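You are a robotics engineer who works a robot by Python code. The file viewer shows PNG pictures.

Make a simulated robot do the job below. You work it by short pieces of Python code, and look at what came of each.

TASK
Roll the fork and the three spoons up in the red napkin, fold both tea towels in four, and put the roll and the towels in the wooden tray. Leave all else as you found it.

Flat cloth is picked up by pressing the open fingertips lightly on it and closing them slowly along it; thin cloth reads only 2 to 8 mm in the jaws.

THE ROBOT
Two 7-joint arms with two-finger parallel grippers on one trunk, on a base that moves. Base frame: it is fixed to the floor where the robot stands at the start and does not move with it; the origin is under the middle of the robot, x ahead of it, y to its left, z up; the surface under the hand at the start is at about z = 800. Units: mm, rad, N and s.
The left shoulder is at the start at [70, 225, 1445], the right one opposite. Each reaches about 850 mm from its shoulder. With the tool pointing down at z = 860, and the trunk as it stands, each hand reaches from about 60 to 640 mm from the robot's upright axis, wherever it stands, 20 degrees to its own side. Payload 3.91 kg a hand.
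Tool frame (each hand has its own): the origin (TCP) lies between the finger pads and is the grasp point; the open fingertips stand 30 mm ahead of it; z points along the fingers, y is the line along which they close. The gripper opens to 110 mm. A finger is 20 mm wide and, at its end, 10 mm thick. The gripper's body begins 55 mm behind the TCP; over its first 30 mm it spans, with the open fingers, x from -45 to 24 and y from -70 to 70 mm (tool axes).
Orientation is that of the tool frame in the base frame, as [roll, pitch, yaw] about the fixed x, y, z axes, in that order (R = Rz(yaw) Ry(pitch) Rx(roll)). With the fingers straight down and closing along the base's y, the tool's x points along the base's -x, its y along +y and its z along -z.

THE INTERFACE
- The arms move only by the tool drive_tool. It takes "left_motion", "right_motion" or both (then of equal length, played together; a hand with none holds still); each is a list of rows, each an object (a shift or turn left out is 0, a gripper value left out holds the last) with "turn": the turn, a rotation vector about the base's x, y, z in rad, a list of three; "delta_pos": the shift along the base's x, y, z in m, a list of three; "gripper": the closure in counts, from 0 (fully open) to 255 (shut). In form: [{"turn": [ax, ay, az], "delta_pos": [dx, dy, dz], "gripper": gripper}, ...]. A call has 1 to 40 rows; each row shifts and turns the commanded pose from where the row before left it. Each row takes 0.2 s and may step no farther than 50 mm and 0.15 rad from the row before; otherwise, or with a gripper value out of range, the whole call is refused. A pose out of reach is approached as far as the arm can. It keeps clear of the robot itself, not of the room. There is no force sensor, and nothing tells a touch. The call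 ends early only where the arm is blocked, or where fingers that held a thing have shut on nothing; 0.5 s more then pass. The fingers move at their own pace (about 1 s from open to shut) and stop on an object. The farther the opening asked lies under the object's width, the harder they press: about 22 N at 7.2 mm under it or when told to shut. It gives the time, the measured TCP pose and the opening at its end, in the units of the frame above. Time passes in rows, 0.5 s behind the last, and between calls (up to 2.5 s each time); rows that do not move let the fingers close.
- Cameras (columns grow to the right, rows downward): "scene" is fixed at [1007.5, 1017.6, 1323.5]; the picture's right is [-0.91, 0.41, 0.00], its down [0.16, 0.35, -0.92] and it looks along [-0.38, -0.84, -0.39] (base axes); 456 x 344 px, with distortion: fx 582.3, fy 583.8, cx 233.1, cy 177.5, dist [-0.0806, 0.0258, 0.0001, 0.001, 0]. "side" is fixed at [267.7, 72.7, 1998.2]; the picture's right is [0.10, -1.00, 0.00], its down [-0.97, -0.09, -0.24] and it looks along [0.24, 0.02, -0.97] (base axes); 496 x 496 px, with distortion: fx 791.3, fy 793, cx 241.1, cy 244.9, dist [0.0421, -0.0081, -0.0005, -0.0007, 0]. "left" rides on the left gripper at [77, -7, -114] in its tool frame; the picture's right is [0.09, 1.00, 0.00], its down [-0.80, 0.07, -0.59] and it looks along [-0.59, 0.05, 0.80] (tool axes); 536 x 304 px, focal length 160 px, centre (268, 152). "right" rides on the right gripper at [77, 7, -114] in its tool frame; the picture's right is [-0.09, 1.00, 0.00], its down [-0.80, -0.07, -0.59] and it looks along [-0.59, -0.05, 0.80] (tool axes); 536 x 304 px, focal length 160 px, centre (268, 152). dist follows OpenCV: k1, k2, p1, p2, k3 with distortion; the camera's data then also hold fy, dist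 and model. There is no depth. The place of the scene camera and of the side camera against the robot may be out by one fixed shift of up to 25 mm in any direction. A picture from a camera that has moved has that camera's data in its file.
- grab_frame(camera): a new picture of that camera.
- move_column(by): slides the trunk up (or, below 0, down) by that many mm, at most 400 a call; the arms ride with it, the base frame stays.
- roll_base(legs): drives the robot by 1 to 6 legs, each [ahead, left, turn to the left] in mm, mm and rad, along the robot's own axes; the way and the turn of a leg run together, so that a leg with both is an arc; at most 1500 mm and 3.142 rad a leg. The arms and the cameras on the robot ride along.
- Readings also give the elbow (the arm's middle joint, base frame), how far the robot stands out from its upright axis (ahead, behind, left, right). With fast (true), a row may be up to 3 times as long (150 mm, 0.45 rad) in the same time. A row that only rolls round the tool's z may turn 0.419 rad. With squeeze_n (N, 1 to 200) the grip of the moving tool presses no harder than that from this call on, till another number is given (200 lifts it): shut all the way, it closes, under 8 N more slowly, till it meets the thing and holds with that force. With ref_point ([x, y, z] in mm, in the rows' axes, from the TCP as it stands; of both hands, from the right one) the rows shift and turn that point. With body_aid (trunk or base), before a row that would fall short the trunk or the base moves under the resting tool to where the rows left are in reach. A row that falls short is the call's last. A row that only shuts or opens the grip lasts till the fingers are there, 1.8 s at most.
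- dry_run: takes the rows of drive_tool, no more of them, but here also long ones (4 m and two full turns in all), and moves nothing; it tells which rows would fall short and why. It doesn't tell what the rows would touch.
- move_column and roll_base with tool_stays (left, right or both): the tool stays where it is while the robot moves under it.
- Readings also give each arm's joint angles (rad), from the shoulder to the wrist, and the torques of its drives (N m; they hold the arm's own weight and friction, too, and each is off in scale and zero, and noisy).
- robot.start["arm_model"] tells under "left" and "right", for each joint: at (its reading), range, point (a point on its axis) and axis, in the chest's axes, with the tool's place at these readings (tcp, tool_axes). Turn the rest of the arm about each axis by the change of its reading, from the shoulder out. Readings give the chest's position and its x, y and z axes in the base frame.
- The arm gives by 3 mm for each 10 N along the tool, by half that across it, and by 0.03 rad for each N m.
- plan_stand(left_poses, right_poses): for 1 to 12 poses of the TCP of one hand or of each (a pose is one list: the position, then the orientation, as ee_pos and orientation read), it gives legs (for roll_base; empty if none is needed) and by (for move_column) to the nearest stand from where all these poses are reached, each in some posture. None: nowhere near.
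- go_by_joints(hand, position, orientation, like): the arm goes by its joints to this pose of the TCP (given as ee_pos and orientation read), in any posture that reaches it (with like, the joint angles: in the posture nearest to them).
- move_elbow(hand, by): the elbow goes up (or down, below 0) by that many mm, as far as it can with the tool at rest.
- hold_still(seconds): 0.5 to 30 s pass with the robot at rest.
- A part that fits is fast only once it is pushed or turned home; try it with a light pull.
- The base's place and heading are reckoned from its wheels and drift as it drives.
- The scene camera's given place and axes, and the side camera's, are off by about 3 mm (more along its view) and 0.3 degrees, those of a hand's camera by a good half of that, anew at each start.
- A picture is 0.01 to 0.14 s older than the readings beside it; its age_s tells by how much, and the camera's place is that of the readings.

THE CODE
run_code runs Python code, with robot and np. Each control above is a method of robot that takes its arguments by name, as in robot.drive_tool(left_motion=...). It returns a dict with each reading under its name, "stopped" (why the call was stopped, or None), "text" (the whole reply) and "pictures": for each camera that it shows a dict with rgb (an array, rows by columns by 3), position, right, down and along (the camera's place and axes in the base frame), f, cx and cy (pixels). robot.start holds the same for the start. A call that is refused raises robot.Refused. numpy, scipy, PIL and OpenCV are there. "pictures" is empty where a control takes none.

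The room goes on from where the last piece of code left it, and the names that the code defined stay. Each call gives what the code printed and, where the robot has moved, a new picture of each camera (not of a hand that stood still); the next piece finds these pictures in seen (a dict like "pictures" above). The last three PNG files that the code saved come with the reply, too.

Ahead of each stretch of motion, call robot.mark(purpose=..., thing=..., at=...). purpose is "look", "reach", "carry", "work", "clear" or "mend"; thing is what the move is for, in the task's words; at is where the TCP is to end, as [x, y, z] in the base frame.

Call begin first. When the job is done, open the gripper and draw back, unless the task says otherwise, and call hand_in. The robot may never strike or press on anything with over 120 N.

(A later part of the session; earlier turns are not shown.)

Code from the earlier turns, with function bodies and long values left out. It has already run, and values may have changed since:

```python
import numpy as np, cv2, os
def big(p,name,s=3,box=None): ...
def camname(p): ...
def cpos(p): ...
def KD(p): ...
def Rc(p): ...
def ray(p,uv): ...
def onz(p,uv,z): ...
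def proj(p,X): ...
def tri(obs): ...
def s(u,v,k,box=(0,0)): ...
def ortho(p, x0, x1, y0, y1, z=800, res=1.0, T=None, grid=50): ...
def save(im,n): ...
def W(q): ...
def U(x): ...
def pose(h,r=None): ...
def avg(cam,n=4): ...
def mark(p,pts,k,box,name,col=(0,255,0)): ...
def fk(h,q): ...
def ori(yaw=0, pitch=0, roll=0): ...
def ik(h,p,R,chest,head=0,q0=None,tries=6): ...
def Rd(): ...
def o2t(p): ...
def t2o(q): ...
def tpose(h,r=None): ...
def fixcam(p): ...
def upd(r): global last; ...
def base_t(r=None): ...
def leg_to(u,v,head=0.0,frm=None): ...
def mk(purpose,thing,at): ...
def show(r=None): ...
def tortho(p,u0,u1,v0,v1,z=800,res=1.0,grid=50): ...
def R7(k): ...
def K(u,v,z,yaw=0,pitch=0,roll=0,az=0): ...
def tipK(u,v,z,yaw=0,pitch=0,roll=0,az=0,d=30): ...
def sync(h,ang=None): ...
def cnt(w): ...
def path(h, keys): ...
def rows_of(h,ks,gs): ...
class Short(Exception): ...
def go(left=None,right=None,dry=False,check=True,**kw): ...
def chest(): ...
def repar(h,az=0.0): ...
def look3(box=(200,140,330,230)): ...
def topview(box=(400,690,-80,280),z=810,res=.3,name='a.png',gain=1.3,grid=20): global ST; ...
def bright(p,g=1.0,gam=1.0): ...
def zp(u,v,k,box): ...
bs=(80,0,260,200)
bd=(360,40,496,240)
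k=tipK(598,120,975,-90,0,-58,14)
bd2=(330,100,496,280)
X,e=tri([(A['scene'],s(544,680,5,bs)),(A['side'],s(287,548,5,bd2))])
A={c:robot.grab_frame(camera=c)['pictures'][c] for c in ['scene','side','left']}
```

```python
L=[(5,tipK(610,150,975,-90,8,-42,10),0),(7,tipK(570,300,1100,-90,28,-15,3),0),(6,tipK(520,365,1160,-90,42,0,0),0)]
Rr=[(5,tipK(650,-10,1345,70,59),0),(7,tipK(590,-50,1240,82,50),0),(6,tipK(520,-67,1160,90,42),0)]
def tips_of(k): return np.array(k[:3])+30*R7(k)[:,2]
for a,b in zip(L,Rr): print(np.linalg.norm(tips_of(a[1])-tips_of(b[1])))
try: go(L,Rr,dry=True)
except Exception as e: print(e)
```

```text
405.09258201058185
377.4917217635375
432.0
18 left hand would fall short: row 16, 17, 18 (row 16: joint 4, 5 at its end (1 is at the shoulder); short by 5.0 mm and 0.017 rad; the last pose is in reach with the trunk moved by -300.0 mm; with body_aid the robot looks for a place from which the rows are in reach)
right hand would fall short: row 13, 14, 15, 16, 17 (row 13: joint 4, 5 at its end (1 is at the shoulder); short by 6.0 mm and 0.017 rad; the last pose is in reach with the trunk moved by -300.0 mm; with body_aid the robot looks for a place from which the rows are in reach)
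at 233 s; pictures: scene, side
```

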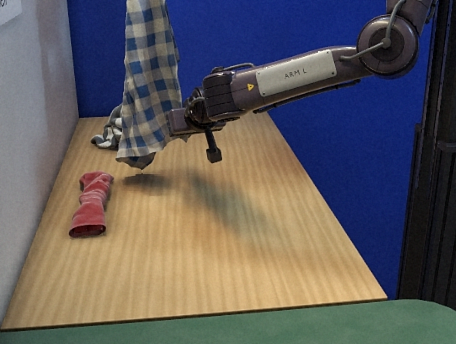

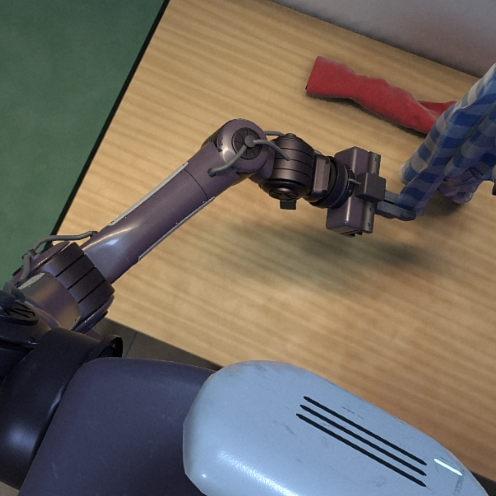

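```python
ch=chest()[0]
for h,v,yaw in [('right',-67,90),('left',365,-90)]:
  print(h)
  for z in [1160,1120,1080,1040,1000]:
    row=[]
    for u in [440,480,520,560,600,640]:
        best=[]
        for pt in [0,10,20,30,40]:
            k=tipK(u,v,z,yaw,pt); e,q=ik(h,k[:3],R7(k),ch,0,np.array([0,0.1,0,2,0,-1.5,-1.3]),1)
            if e<0.5 and q[3]<2.45 and abs(q[5])<1.95 and q[1]>-0.1 and abs(q[4])<1.4: best.append(pt)
        row.append(f"{u}:{best}")
    print(z,' '.join(row))
```

```text
right
1160 440:[] 480:[] 520:[] 560:[20, 30] 600:[20, 30, 40] 640:[20, 30, 40]
1120 440:[] 480:[] 520:[20] 560:[20, 30, 40] 600:[20, 30, 40] 640:[20, 30, 40]
1080 440:[] 480:[10] 520:[10, 20, 30, 40] 560:[10, 20, 30, 40] 600:[10, 20, 30, 40] 640:[10, 20, 30, 40]
1040 440:[0, 10] 480:[0, 10, 20, 30, 40] 520:[10, 20, 30, 40] 560:[10, 20, 30, 40] 600:[0, 10, 20, 30, 40] 640:[0, 10, 20, 30, 40]
1000 440:[0, 10, 20, 30, 40] 480:[0, 10, 20, 30, 40] 520:[0, 10, 20, 30, 40] 560:[0, 10, 20, 30, 40] 600:[0, 10, 20, 30, 40] 640:[0, 10, 20, 30, 40]
left
1160 440:[] 480:[] 520:[] 560:[20] 600:[20, 30] 640:[20, 30]
1120 440:[] 480:[] 520:[20] 560:[20] 600:[20] 640:[20, 30]
1080 440:[] 480:[10] 520:[10] 560:[10, 20, 40] 600:[10, 20, 40] 640:[10, 20, 30, 40]
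1040 440:[0] 480:[0, 10, 40] 520:[10, 40] 560:[10, 20, 40] 600:[0, 10, 20, 30, 40] 640:[0, 10, 20, 30, 40]
1000 440:[0, 30, 40] 480:[0, 30, 40] 520:[0, 10, 30, 40] 560:[0, 10, 20, 30, 40] 600:[0, 10, 20, 30, 40] 640:[0, 10, 20, 30, 40]
at 233 s; pictures: none, as the robot has not moved
```

```python
L=[(5,tipK(625,150,975,-90,8,-42,10),0),(7,tipK(655,295,1095,-90,22,-15,3),0),(6,tipK(675,372,1150,-90,30,0,0),0)]
Rr=[(5,tipK(668,-8,1345,70,58),0),(7,tipK(672,-42,1230,83,42),0),(6,tipK(675,-60,1150,90,30),0)]
for a,b in zip(L,Rr): print(np.linalg.norm(tips_of(a[1])-tips_of(b[1])))
mk('work','blue tea towel',(660,372,1176))
go(L,Rr)
robot.hold_still(seconds=2.0)
A={c:robot.grab_frame(camera=c)['pictures'][c] for c in ['scene','side','left','right']}
big(A['scene'],'sc.png',3,box=(20,0,340,300))
big(A['side'],'sd.png',2)
```

```text
404.6146314704895
363.43224953215145
432.0
left at [ 660.3  371.6 1175.7] err [ 0.3 -0.4 -0.3] rot [ 0.1  0.1 -0.3] w 1.9 q [ 1.    1.05 -0.99  1.96 -1.33 -0.59  0.67] tq [12.23, 4.06, 8.71, 1.41, 0.75, -0.39, -0.13]
right at [ 659.8  -58.9 1175.9] err [-0.2  1.1 -0.1] rot [ 0.3 -0.1 -0.1] w 3.0 q [ 1.99  0.74 -2.19  2.01 -0.95 -0.35  1.18] tq [14.33, -1.03, 8.71, -0.99, 0.38, -0.52, -0.12]
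at 241 s; pictures: scene, right, left, side, sc.png, sd.png
```

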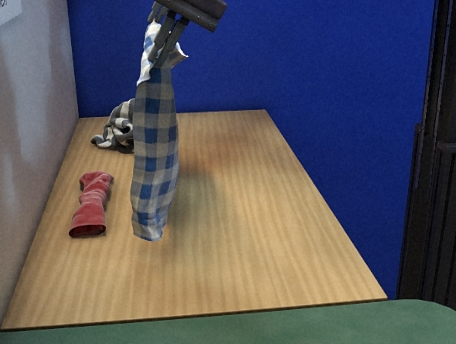

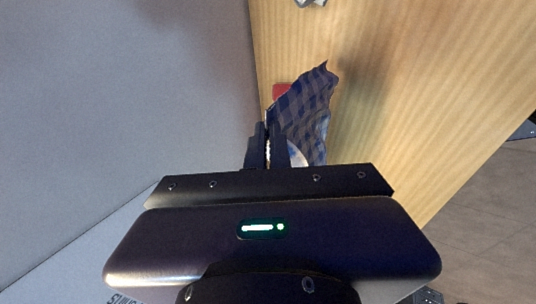

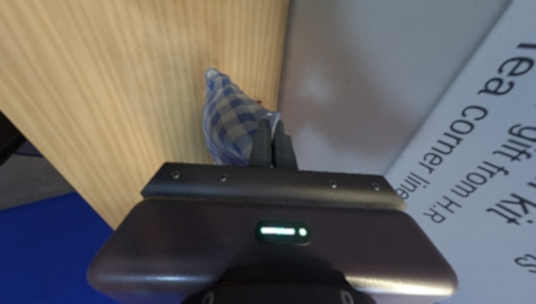

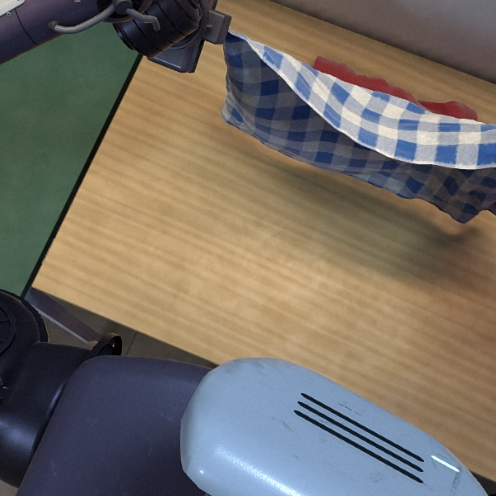

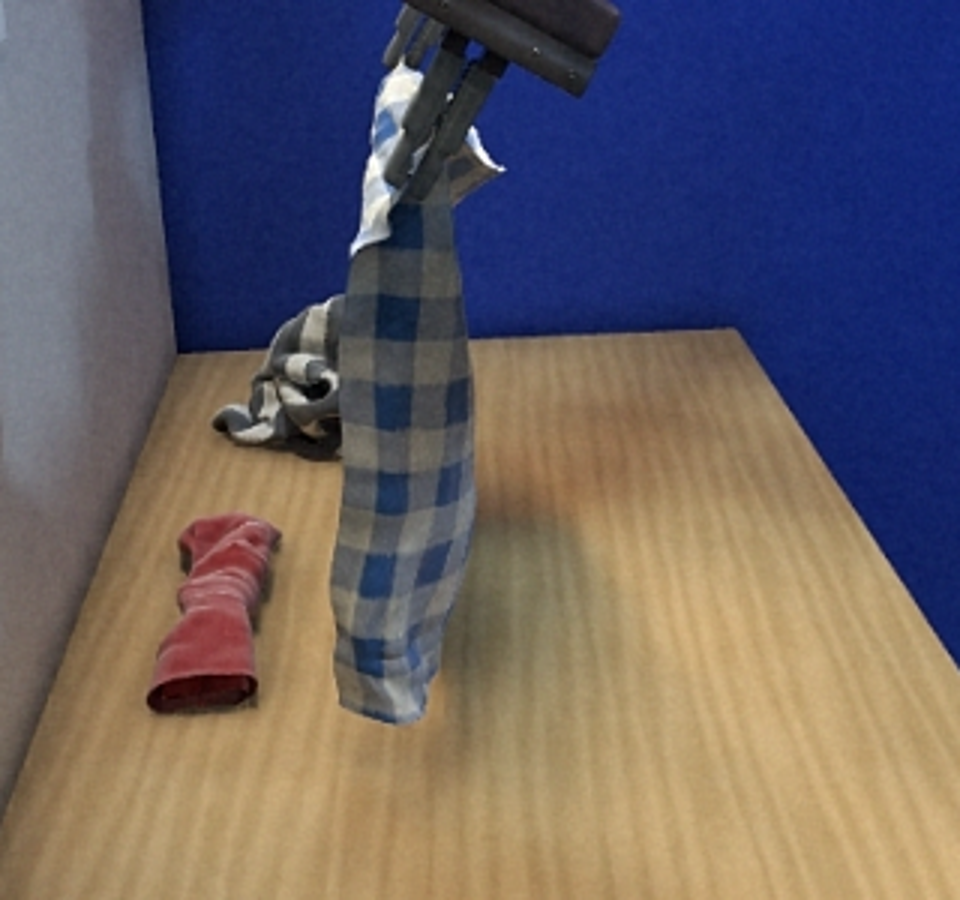

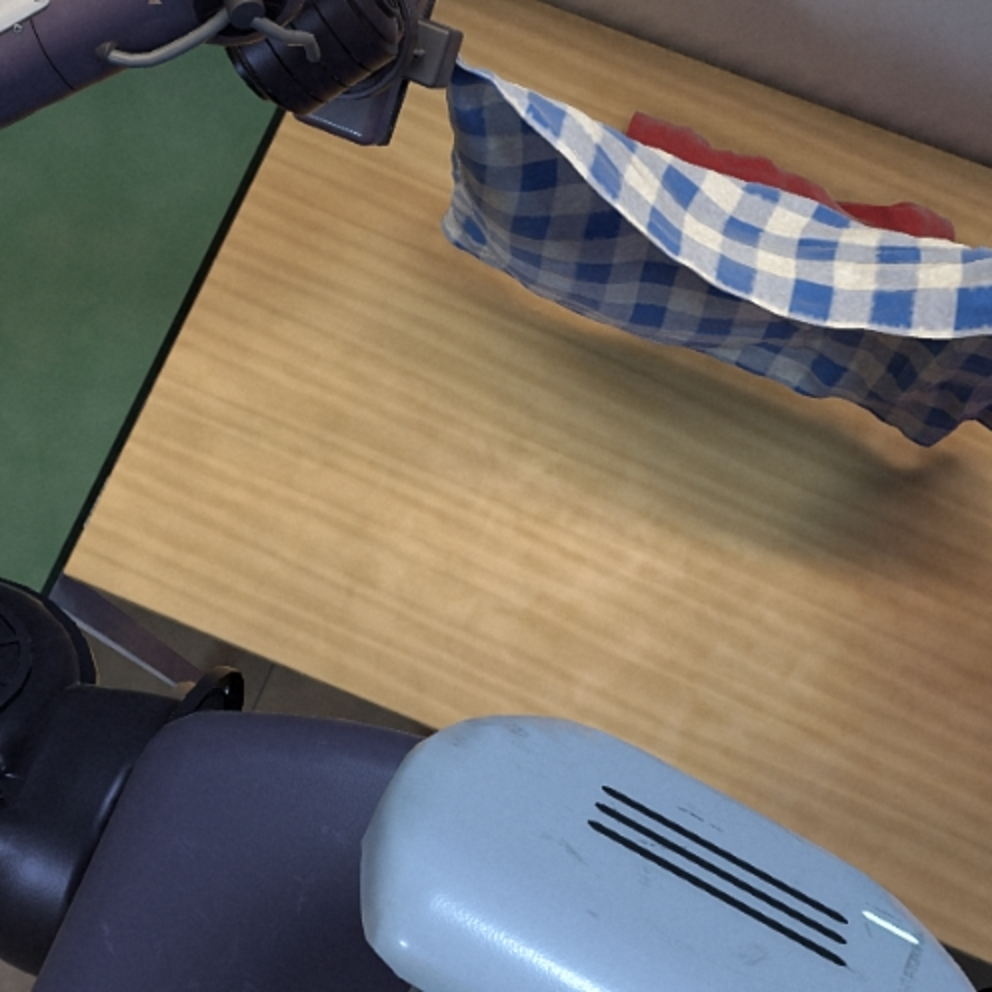

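```python
b3=(20,0,340,300)
A['left']=fixcam(A['left']); A['right']=fixcam(A['right'])
big(A['scene'],'sc.png',8,box=(110,150,200,260))
big(A['side'],'sd.png',7,box=(205,20,335,160))
big(A['right'],'r.png',7,box=(240,40,360,170))
for u,z,pt,ro in [(520,1130,20,0),(500,1120,10,0),(480,1120,10,15),(460,1120,10,25),(480,1120,0,15),(500,1130,15,10)]:
    L=[(10,tipK(u,382,z,-90,pt,-ro),0)]; Rr=[(10,tipK(u,-70,z,90,pt,ro),0)]
    print(u,z,pt,ro,end=': ')
    try: go(L,Rr,dry=True)
    except Exception as e: print(e)
```

```text
520 1130 20 0: 10 every row is in reach
500 1120 10 0: 10 every row is in reach
480 1120 10 15: 10 every row is in reach
460 1120 10 25: 10 every row is in reach
480 1120 0 15: 10 every row is in reach
500 1130 15 10: 10 every row is in reach
at 241 s; pictures: scene, side, sc.png, sd.png, r.png
```

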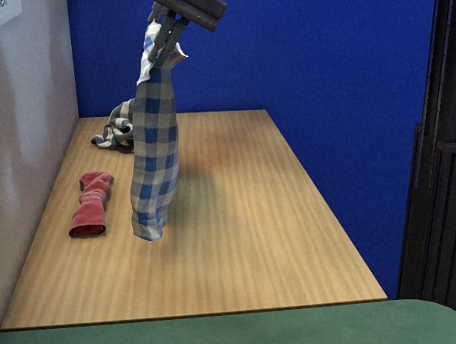

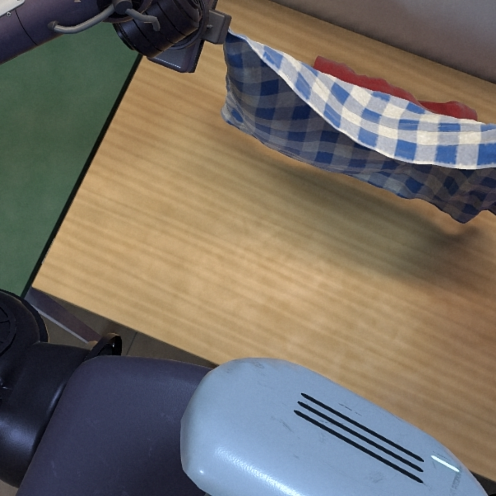

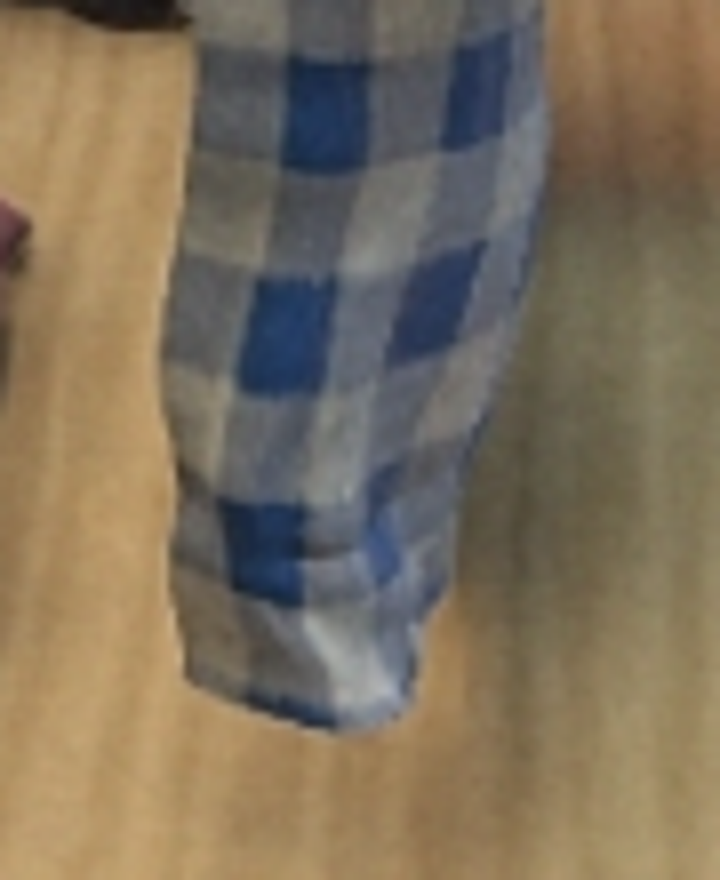

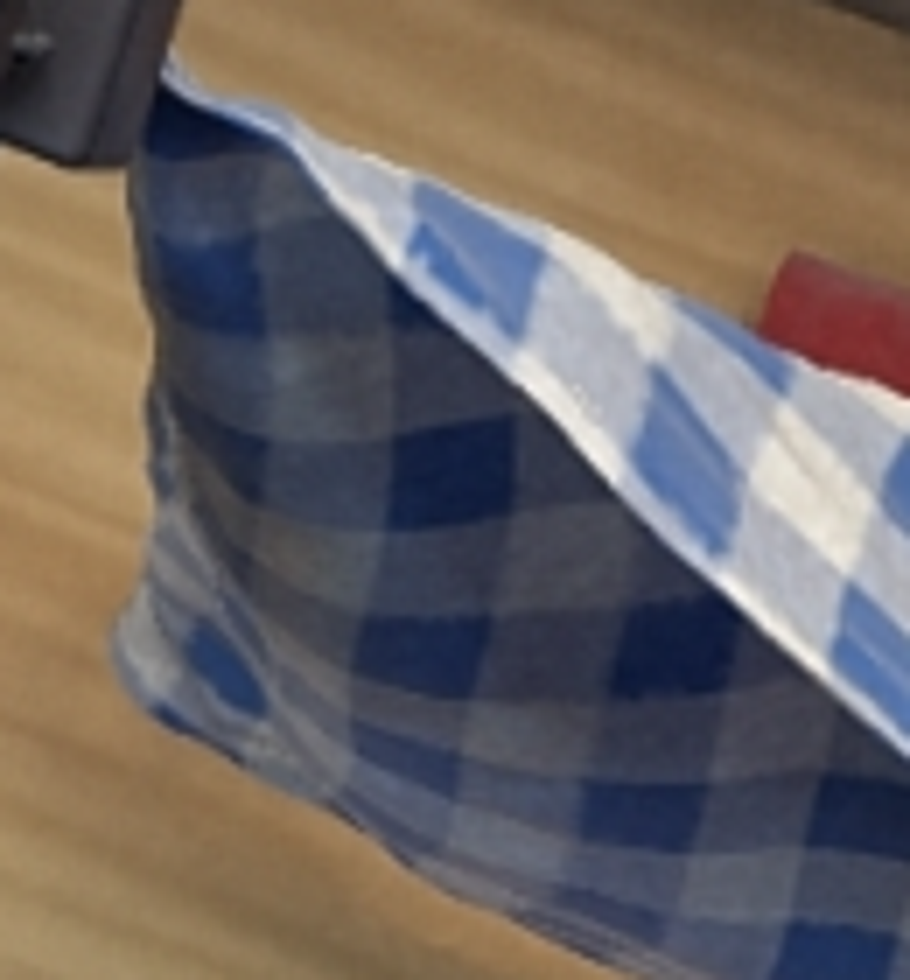

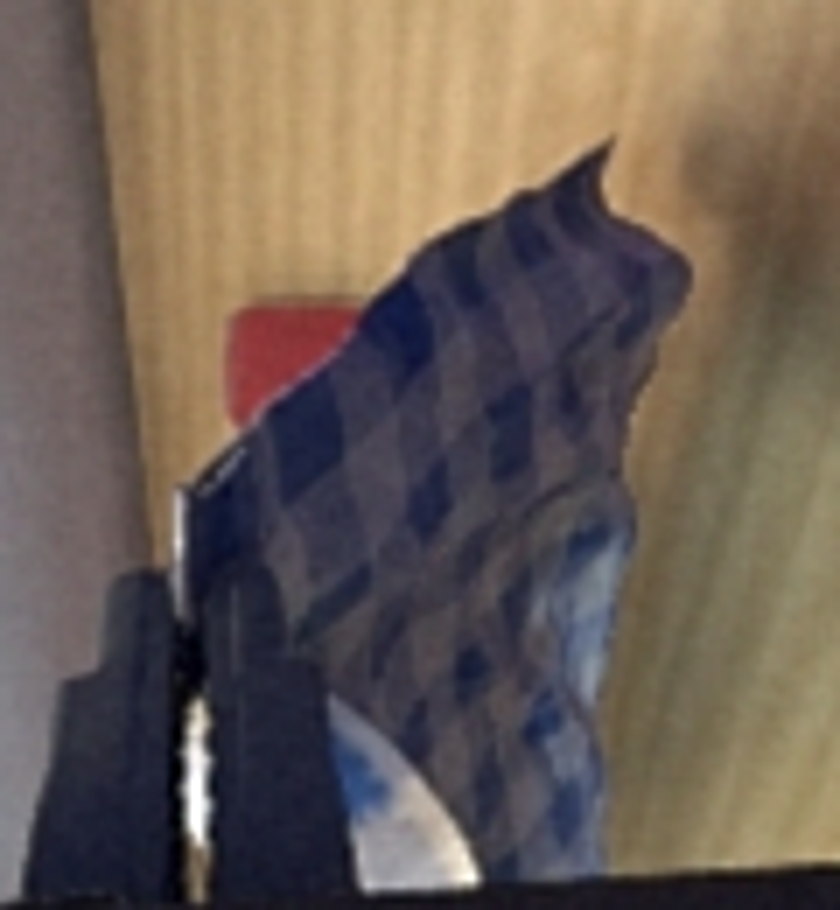

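```python
show()
bsA=(110,150,200,260); bdA=(205,20,335,160); brA=(240,40,360,170)
for a,b in [((185,683),(160,490)),((340,730),(112,645)),((250,707),(125,610))]:
    X,e=tri([(A['scene'],s(*a,8,bsA)),(A['side'],s(*b,7,bdA))]); print(U(X).round(0),np.round(e,1).tolist())
X,e=tri([(A['right'],s(690,275,7,brA)),(A['side'],s(928,446,2))]); print('right lobe',U(X).round(0),np.round(e,1).tolist())
X,e=tri([(A['right'],s(612,137,7,brA)),(A['side'],s(1005,438,2))]); print('right corner?',U(X).round(0),np.round(e,1).tolist())
X,e=tri([(A['scene'],s(503,168,3,b3)),(A['side'],s(800,322,2))]); print('flap',U(X).round(0),np.round(e,1).tolist())
```

```text
left [ 660.3  371.6 1175.7] z [ 0.5  -0.   -0.87] y [ 0.87 -0.01  0.5 ] w 1.9 q [ 1.    1.05 -0.99  1.96 -1.33 -0.59  0.67] tq [12.23, 4.06, 8.71, 1.41, 0.75, -0.39, -0.13]
right [ 659.8  -58.9 1175.9] z [ 0.5   0.   -0.86] y [-0.86  0.   -0.5 ] w 3.0 q [ 1.99  0.74 -2.19  2.01 -0.95 -0.35  1.18] tq [14.33, -1.03, 8.71, -0.99, 0.38, -0.52, -0.12]
t 238.1 base [127.2  116.49   0.  ] chest z 1444.1
[725. 369. 849.] [[0.1, 0.0], [0.1, -0.1]]
[692. 367. 835.] [[0.2, 0.1], [0.2, -0.2]]
[706. 366. 839.] [[3.4, 1.1], [1.9, -3.5]]
right lobe [658. -40. 858.] [[1.5, -0.8], [-0.2, -2.2]]
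right corner? [679. -84. 884.] [[3.2, -1.7], [-0.2, -4.4]]
flap [ 608.   94. 1101.] [[-1.1, -0.5], [-0.9, 1.7]]
at 241 s; pictures: none, as the robot has not moved
```

```python
L=[(5,tipK(620,388,1148,-90,24,-3),0),(10,tipK(480,392,1133,-90,10,-10),0)]
Rr=[(5,tipK(620,-66,1136,90,24,3),0),(10,tipK(480,-68,1114,90,10,10),0)]
mk('work','blue tea towel',(475,397,1162))
go(L,Rr)
robot.hold_still(seconds=1.5)
A={c:robot.grab_frame(camera=c)['pictures'][c] for c in ['scene','side','left','right']}
big(A['scene'],'sc.png',3,box=(120,0,440,300))
big(A['side'],'sd.png',2)
```

```text
left at [ 474.1  396.3 1162.5] err [-0.7 -0.9  0.4] rot [ 0.1 -0.3 -0.1] w 1.9 q [ 0.89  1.56 -0.99  2.39 -1.25 -0.1   0.81] tq [6.22, 5.06, 6.77, -0.05, 0.39, 0.02, -0.09]
right at [ 474.3  -72.7 1143.5] err [-0.5  0.4  0.4] rot [ 0.3 -0.2 -0.1] w 3.0 q [ 1.88  1.17 -2.12  2.42 -1.08 -0.21  1.18] tq [8.67, -2.24, 7.31, 1.84, 0.61, -0.19, -0.05]
at 246 s; pictures: scene, right, left, side, sc.png, sd.png
```

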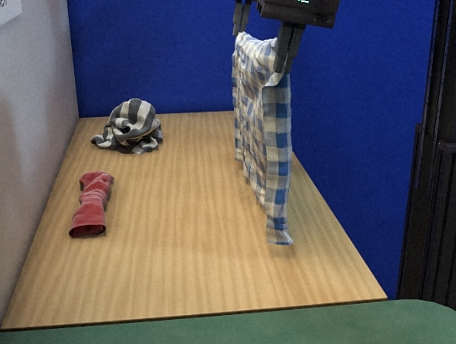

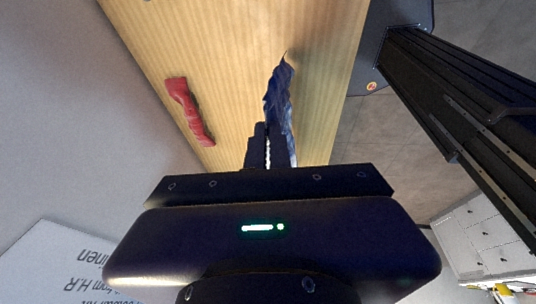

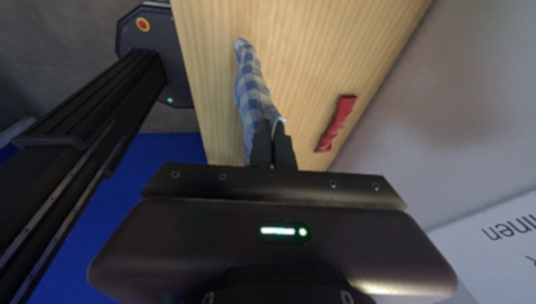

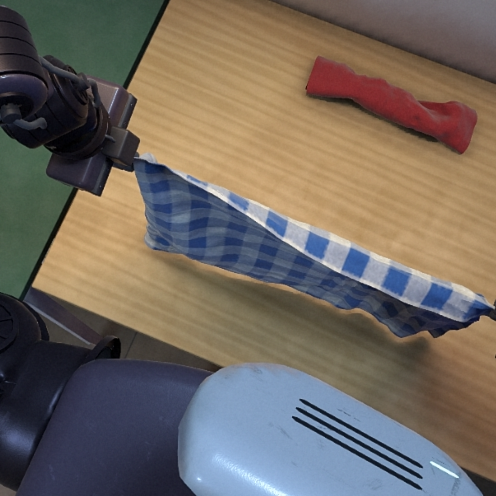

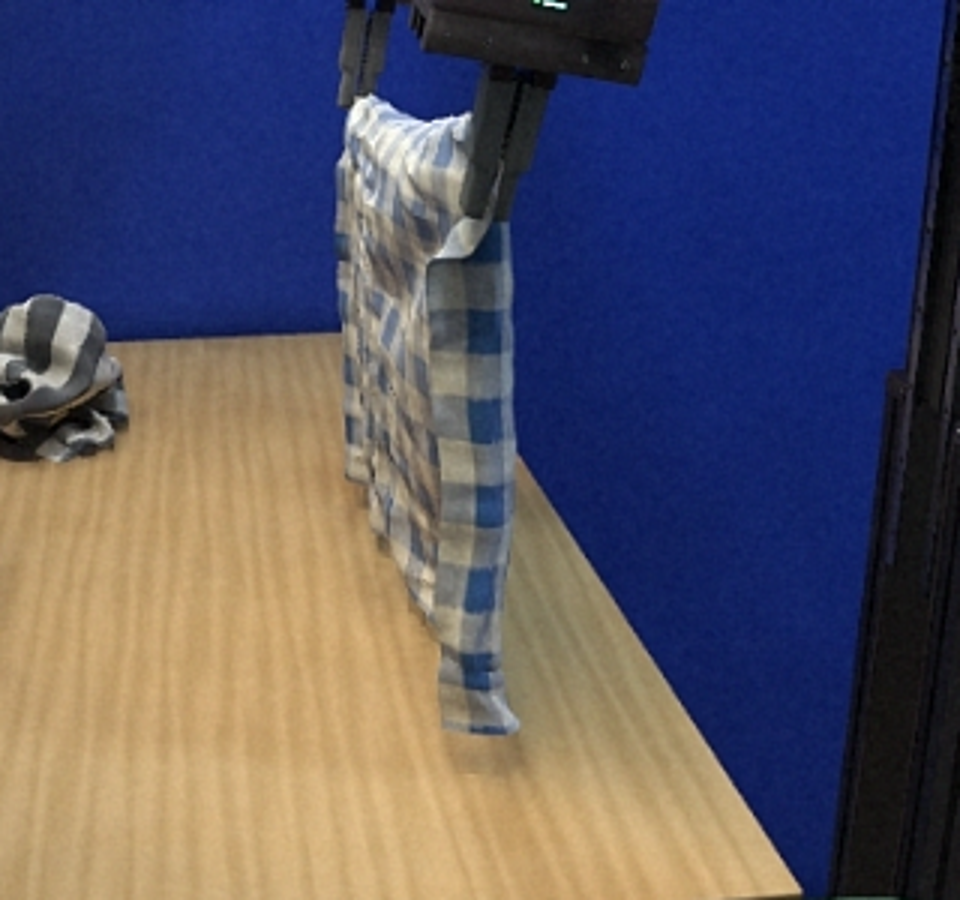

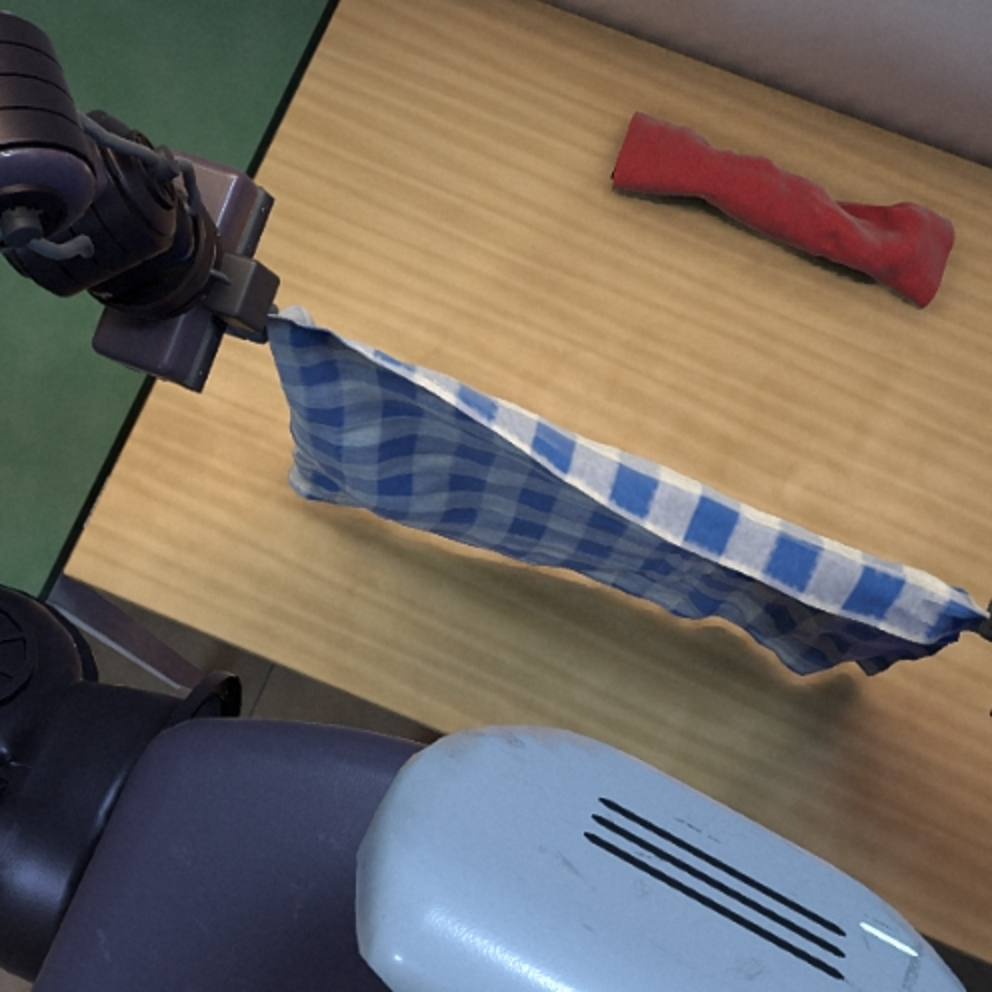

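```python
L=[(4,tipK(510,394,1112,-90,12,-3),0),(7,tipK(590,395,1045,-90,12,7),0),(9,tipK(700,395,952,-90,12,12),0)]
Rr=[(4,tipK(510,-69,1093,90,12,4),0),(7,tipK(590,-69,1026,90,12,-2),0),(9,tipK(700,-69,933,90,12,-5),0)]
mk('work','blue tea towel',(694,389,981))
go(L,Rr)
A={c:avg(c,3) for c in ['scene','side','left','right']}
big(A['scene'],'sc.png',4,box=(80,60,320,290))
topview(box=(400,800,-150,480),z=802,res=0.6,name='top.png',gain=1.15,grid=50)
```

```text
left at [693.8 388.  981. ] err [-0.  -0.9  0.3] rot [-0.1  0.1 -0.1] w 1.9 q [ 1.18  0.65 -1.64  1.25 -1.1  -0.48  0.52] tq [16.56, 1.98, 7.0, 0.99, 0.23, -0.3, -0.17]
right at [693.  -65.6 963. ] err [-0.8  0.9  0.8] rot [ 0.4 -0.1  0.2] w 3.0 q [ 1.42  0.42 -2.13  1.26 -0.86 -0.17  0.88] tq [17.67, 0.29, 7.45, -0.48, 0.16, -0.22, -0.16]
at 251 s; pictures: scene, right, left, side, sc.png, top.png
```

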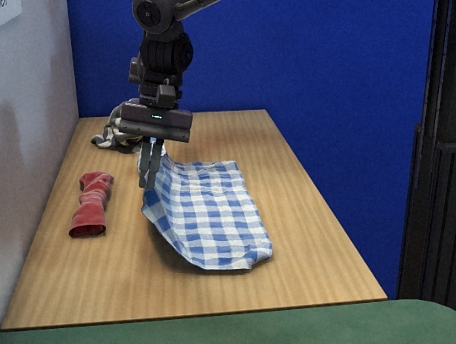

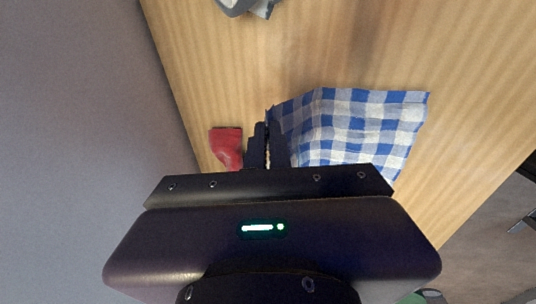

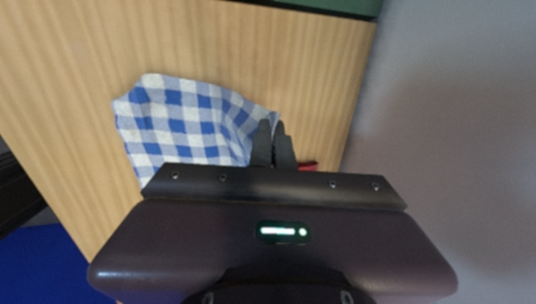

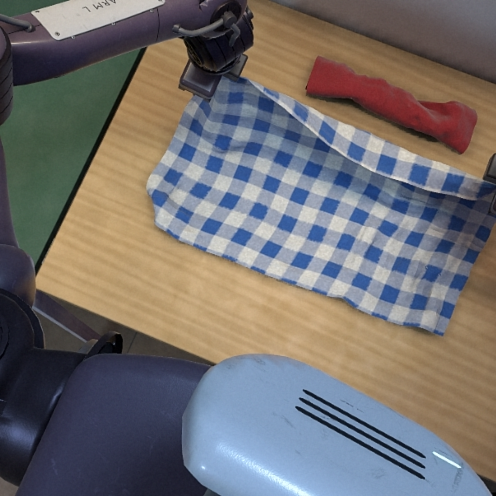

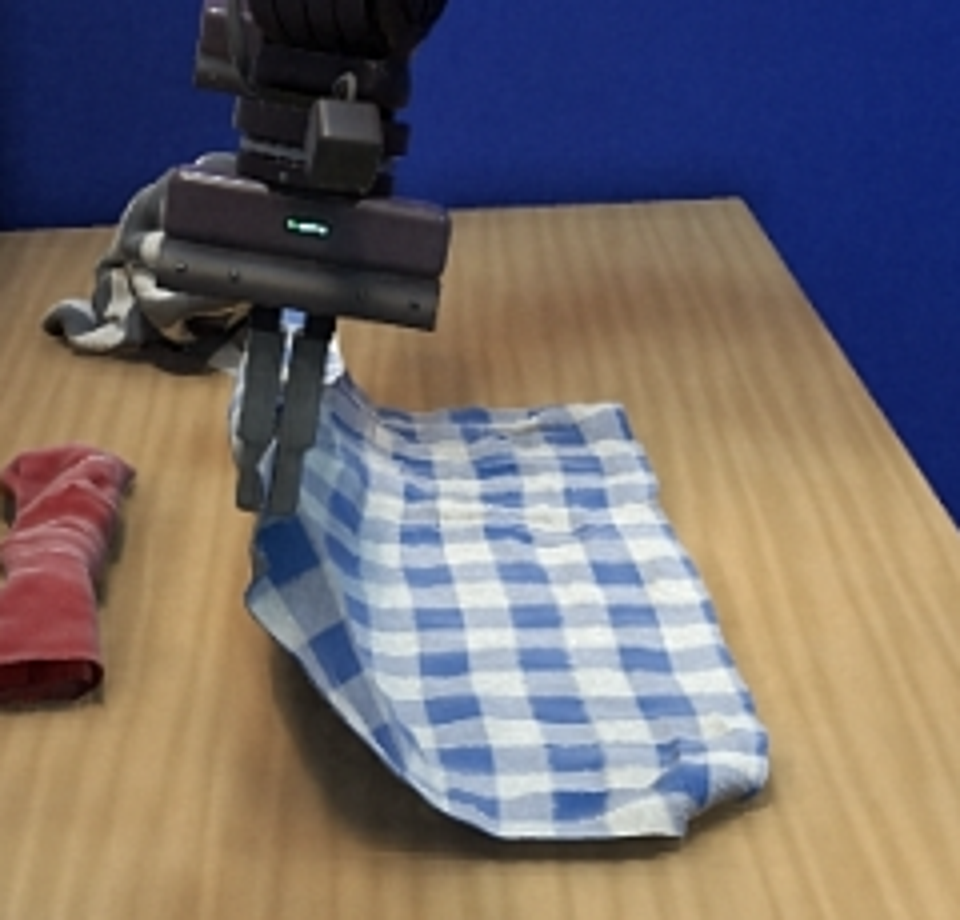

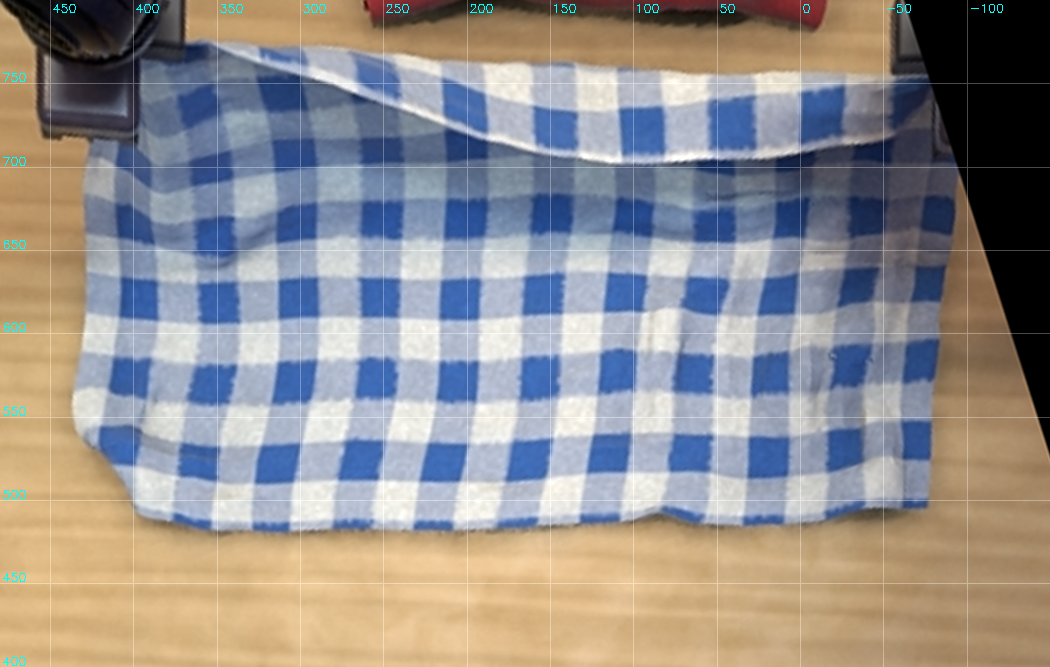

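```python
L=[(7,tipK(610,402,1045,-90,14,14),0),(8,tipK(535,420,1128,-90,16,16),0)]
Rr=[(7,tipK(610,-64,1026,90,14,-3),0),(8,tipK(535,-48,1109,90,16,0),0)]
mk('mend','blue tea towel',(527,412,1156))
go(L,Rr)
robot.hold_still(seconds=1.0)
A={c:avg(c,2) for c in ['scene','side','left','right']}
big(A['scene'],'sc.png',4,box=(150,40,350,290))
big(A['side'],'sd.png',6,box=(110,110,280,270))
big(A['left'],'l.png',6,box=(180,0,340,170))
```

```text
left at [ 526.4  410.8 1156.4] err [-0.4 -1.3  0.7] rot [-0.   0.2 -0.5] w 1.9 q [ 1.92  1.07 -2.12  2.29 -1.43 -0.39  1.16] tq [10.36, -1.85, 6.84, -0.41, -0.35, -0.4, -0.08]
right at [ 526.   -47.5 1138. ] err [-0.8  0.5  0.2] rot [ 0.2 -0.2 -0.2] w 3.0 q [ 1.79  0.84 -2.    2.28 -1.22 -0.34  1.39] tq [11.45, -1.31, 7.6, 0.61, 0.25, -0.26, -0.18]
at 256 s; pictures: scene, right, left, side, sc.png, sd.png, l.png
```

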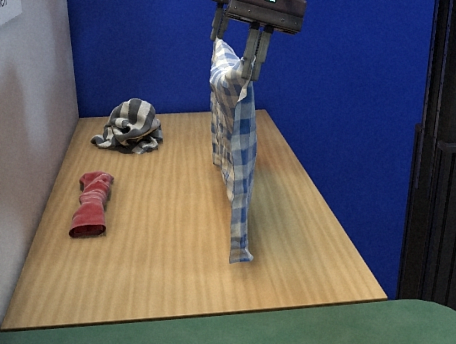

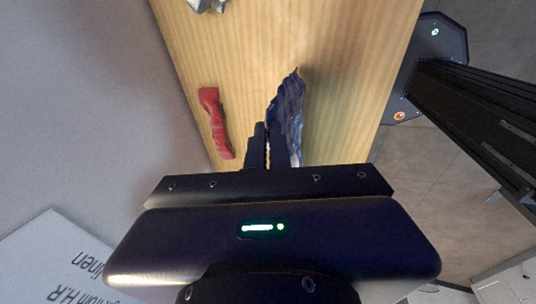

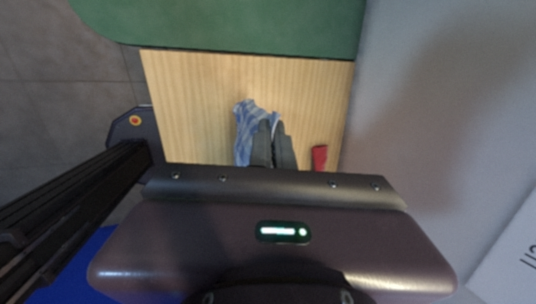

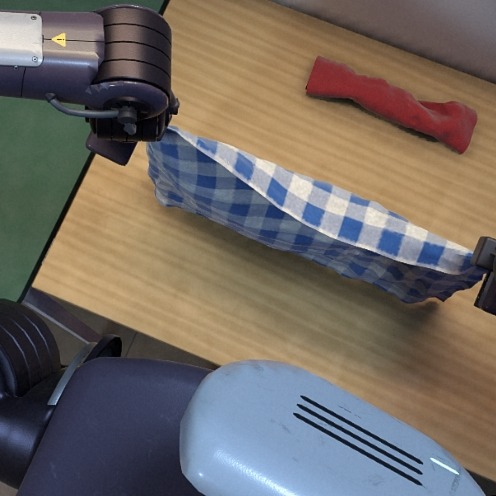

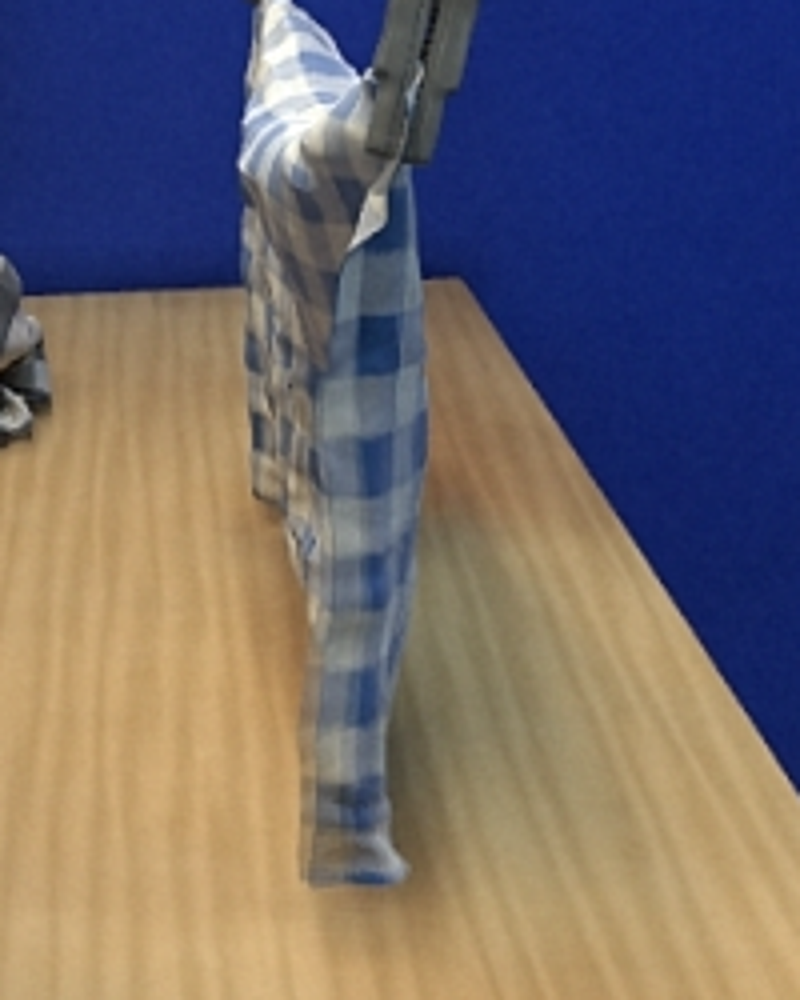

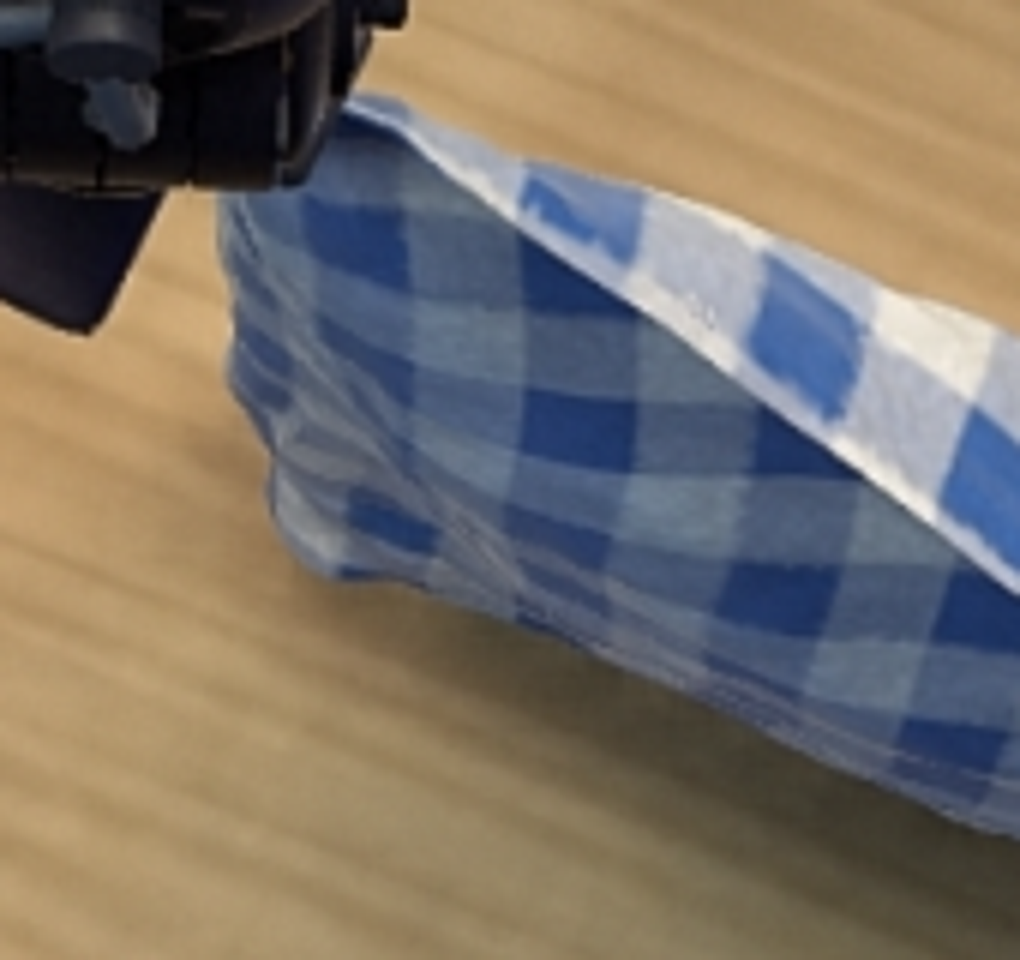

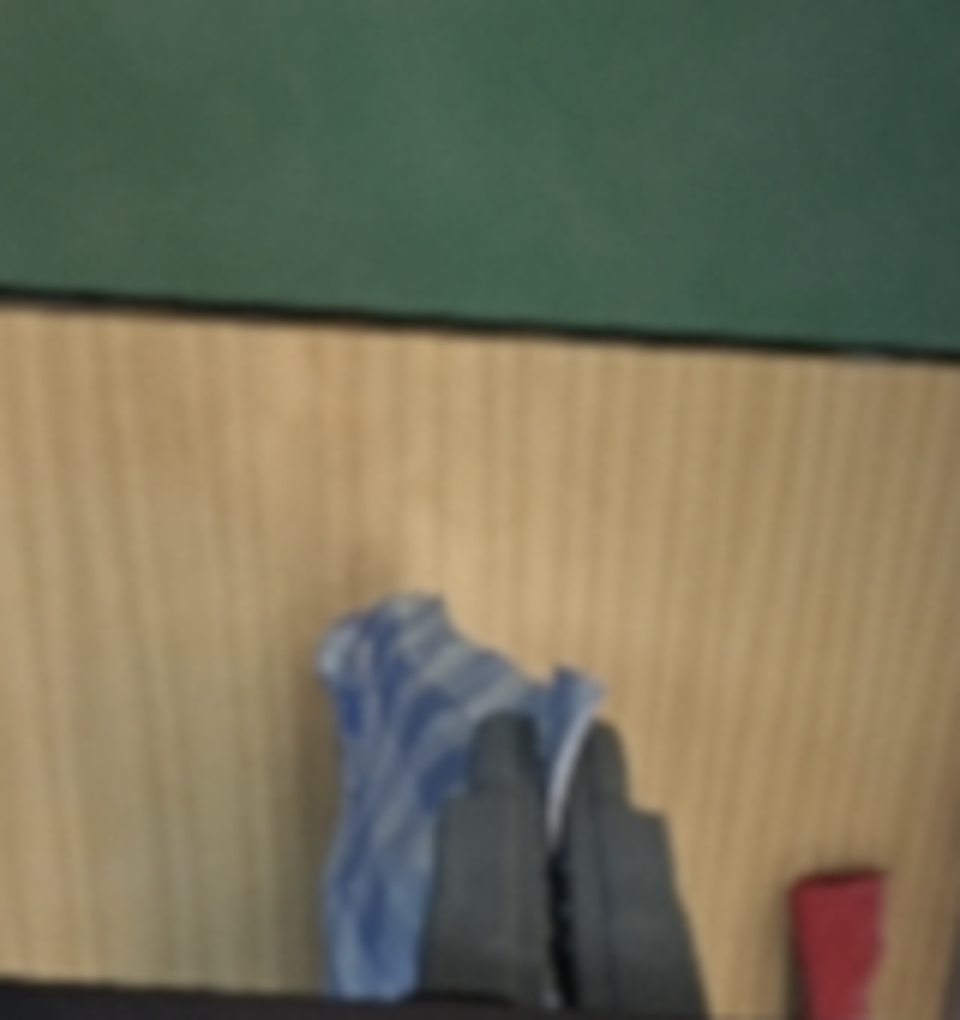

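```python
Lp=fixcam(A['left'])
bs4=(150,40,350,290); bl=(180,0,340,170); bd6=(110,110,280,270)
for a,b in [((408,875),(325,575)),((308,885),(265,480)),((308,885),(235,385))]:
    X,e=tri([(A['scene'],s(*a,4,bs4)),(A['side'],s(*b,6,bd6))]); print(U(X).round(0),np.round(e,1).tolist())
for a,b in [((408,875),(320,660)),((308,885),(440,600)),((308,885),(400,600))]:
    X,e=tri([(A['scene'],s(*a,4,bs4)),(Lp,s(*b,6,bl))]); print(U(X).round(0),np.round(e,1).tolist())
```

```text
[523. 396. 803.] [[-0.6, -0.1], [-0.3, 0.5]]
[555. 416. 809.] [[8.1, 1.8], [5.2, -7.3]]
[565. 433. 822.] [[3.7, 0.9], [2.4, -3.3]]
[525. 404. 809.] [[-0.8, -0.1], [-0.5, -0.1]]
[576. 432. 826.] [[-3.1, -0.7], [-1.9, -0.5]]
[567. 430. 821.] [[2.1, 0.4], [1.3, 0.3]]
at 256 s; pictures: none, as the robot has not moved
```

```python
L=[(3,tipK(541,408,1112,-90,16,16),0),(4,tipK(553,376,1094,-90,15,16),0),(4,tipK(575,352,1072,-90,14,16),0)]
Rr=[(3,tipK(541,-60,1093,90,16,0),0),(4,tipK(553,-92,1075,90,15,0),0),(4,tipK(575,-116,1053,90,14,0),0)]
go(L,Rr)
A={c:avg(c,2) for c in ['scene','side','left']}
big(A['scene'],'sc.png',5,box=(170,120,330,290))
big(A['side'],'sd.png',6,box=(130,110,300,270))
big(A['left'],'l.png',6,box=(170,10,330,170))
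```

```text
left at [ 568.2  342.3 1100.5] err [ 0.4 -1.7  0.5] rot [-0.1  0.2 -0.3] w 1.9 q [ 1.76  0.7  -2.13  2.03 -1.31 -0.37  1.28] tq [14.18, -0.05, 6.76, -0.36, -0.47, -0.26, -0.1]
right at [ 568.7 -115.3 1082.8] err [1.  0.7 0.7] rot [ 0.1  0.2 -0.2] w 3.0 q [ 1.69  0.99 -2.08  2.05 -1.04 -0.34  0.99] tq [12.09, -1.04, 8.56, 1.6, 0.2, -0.26, -0.1]
at 260 s; pictures: scene, right, left, side, sc.png, sd.png, l.png
```

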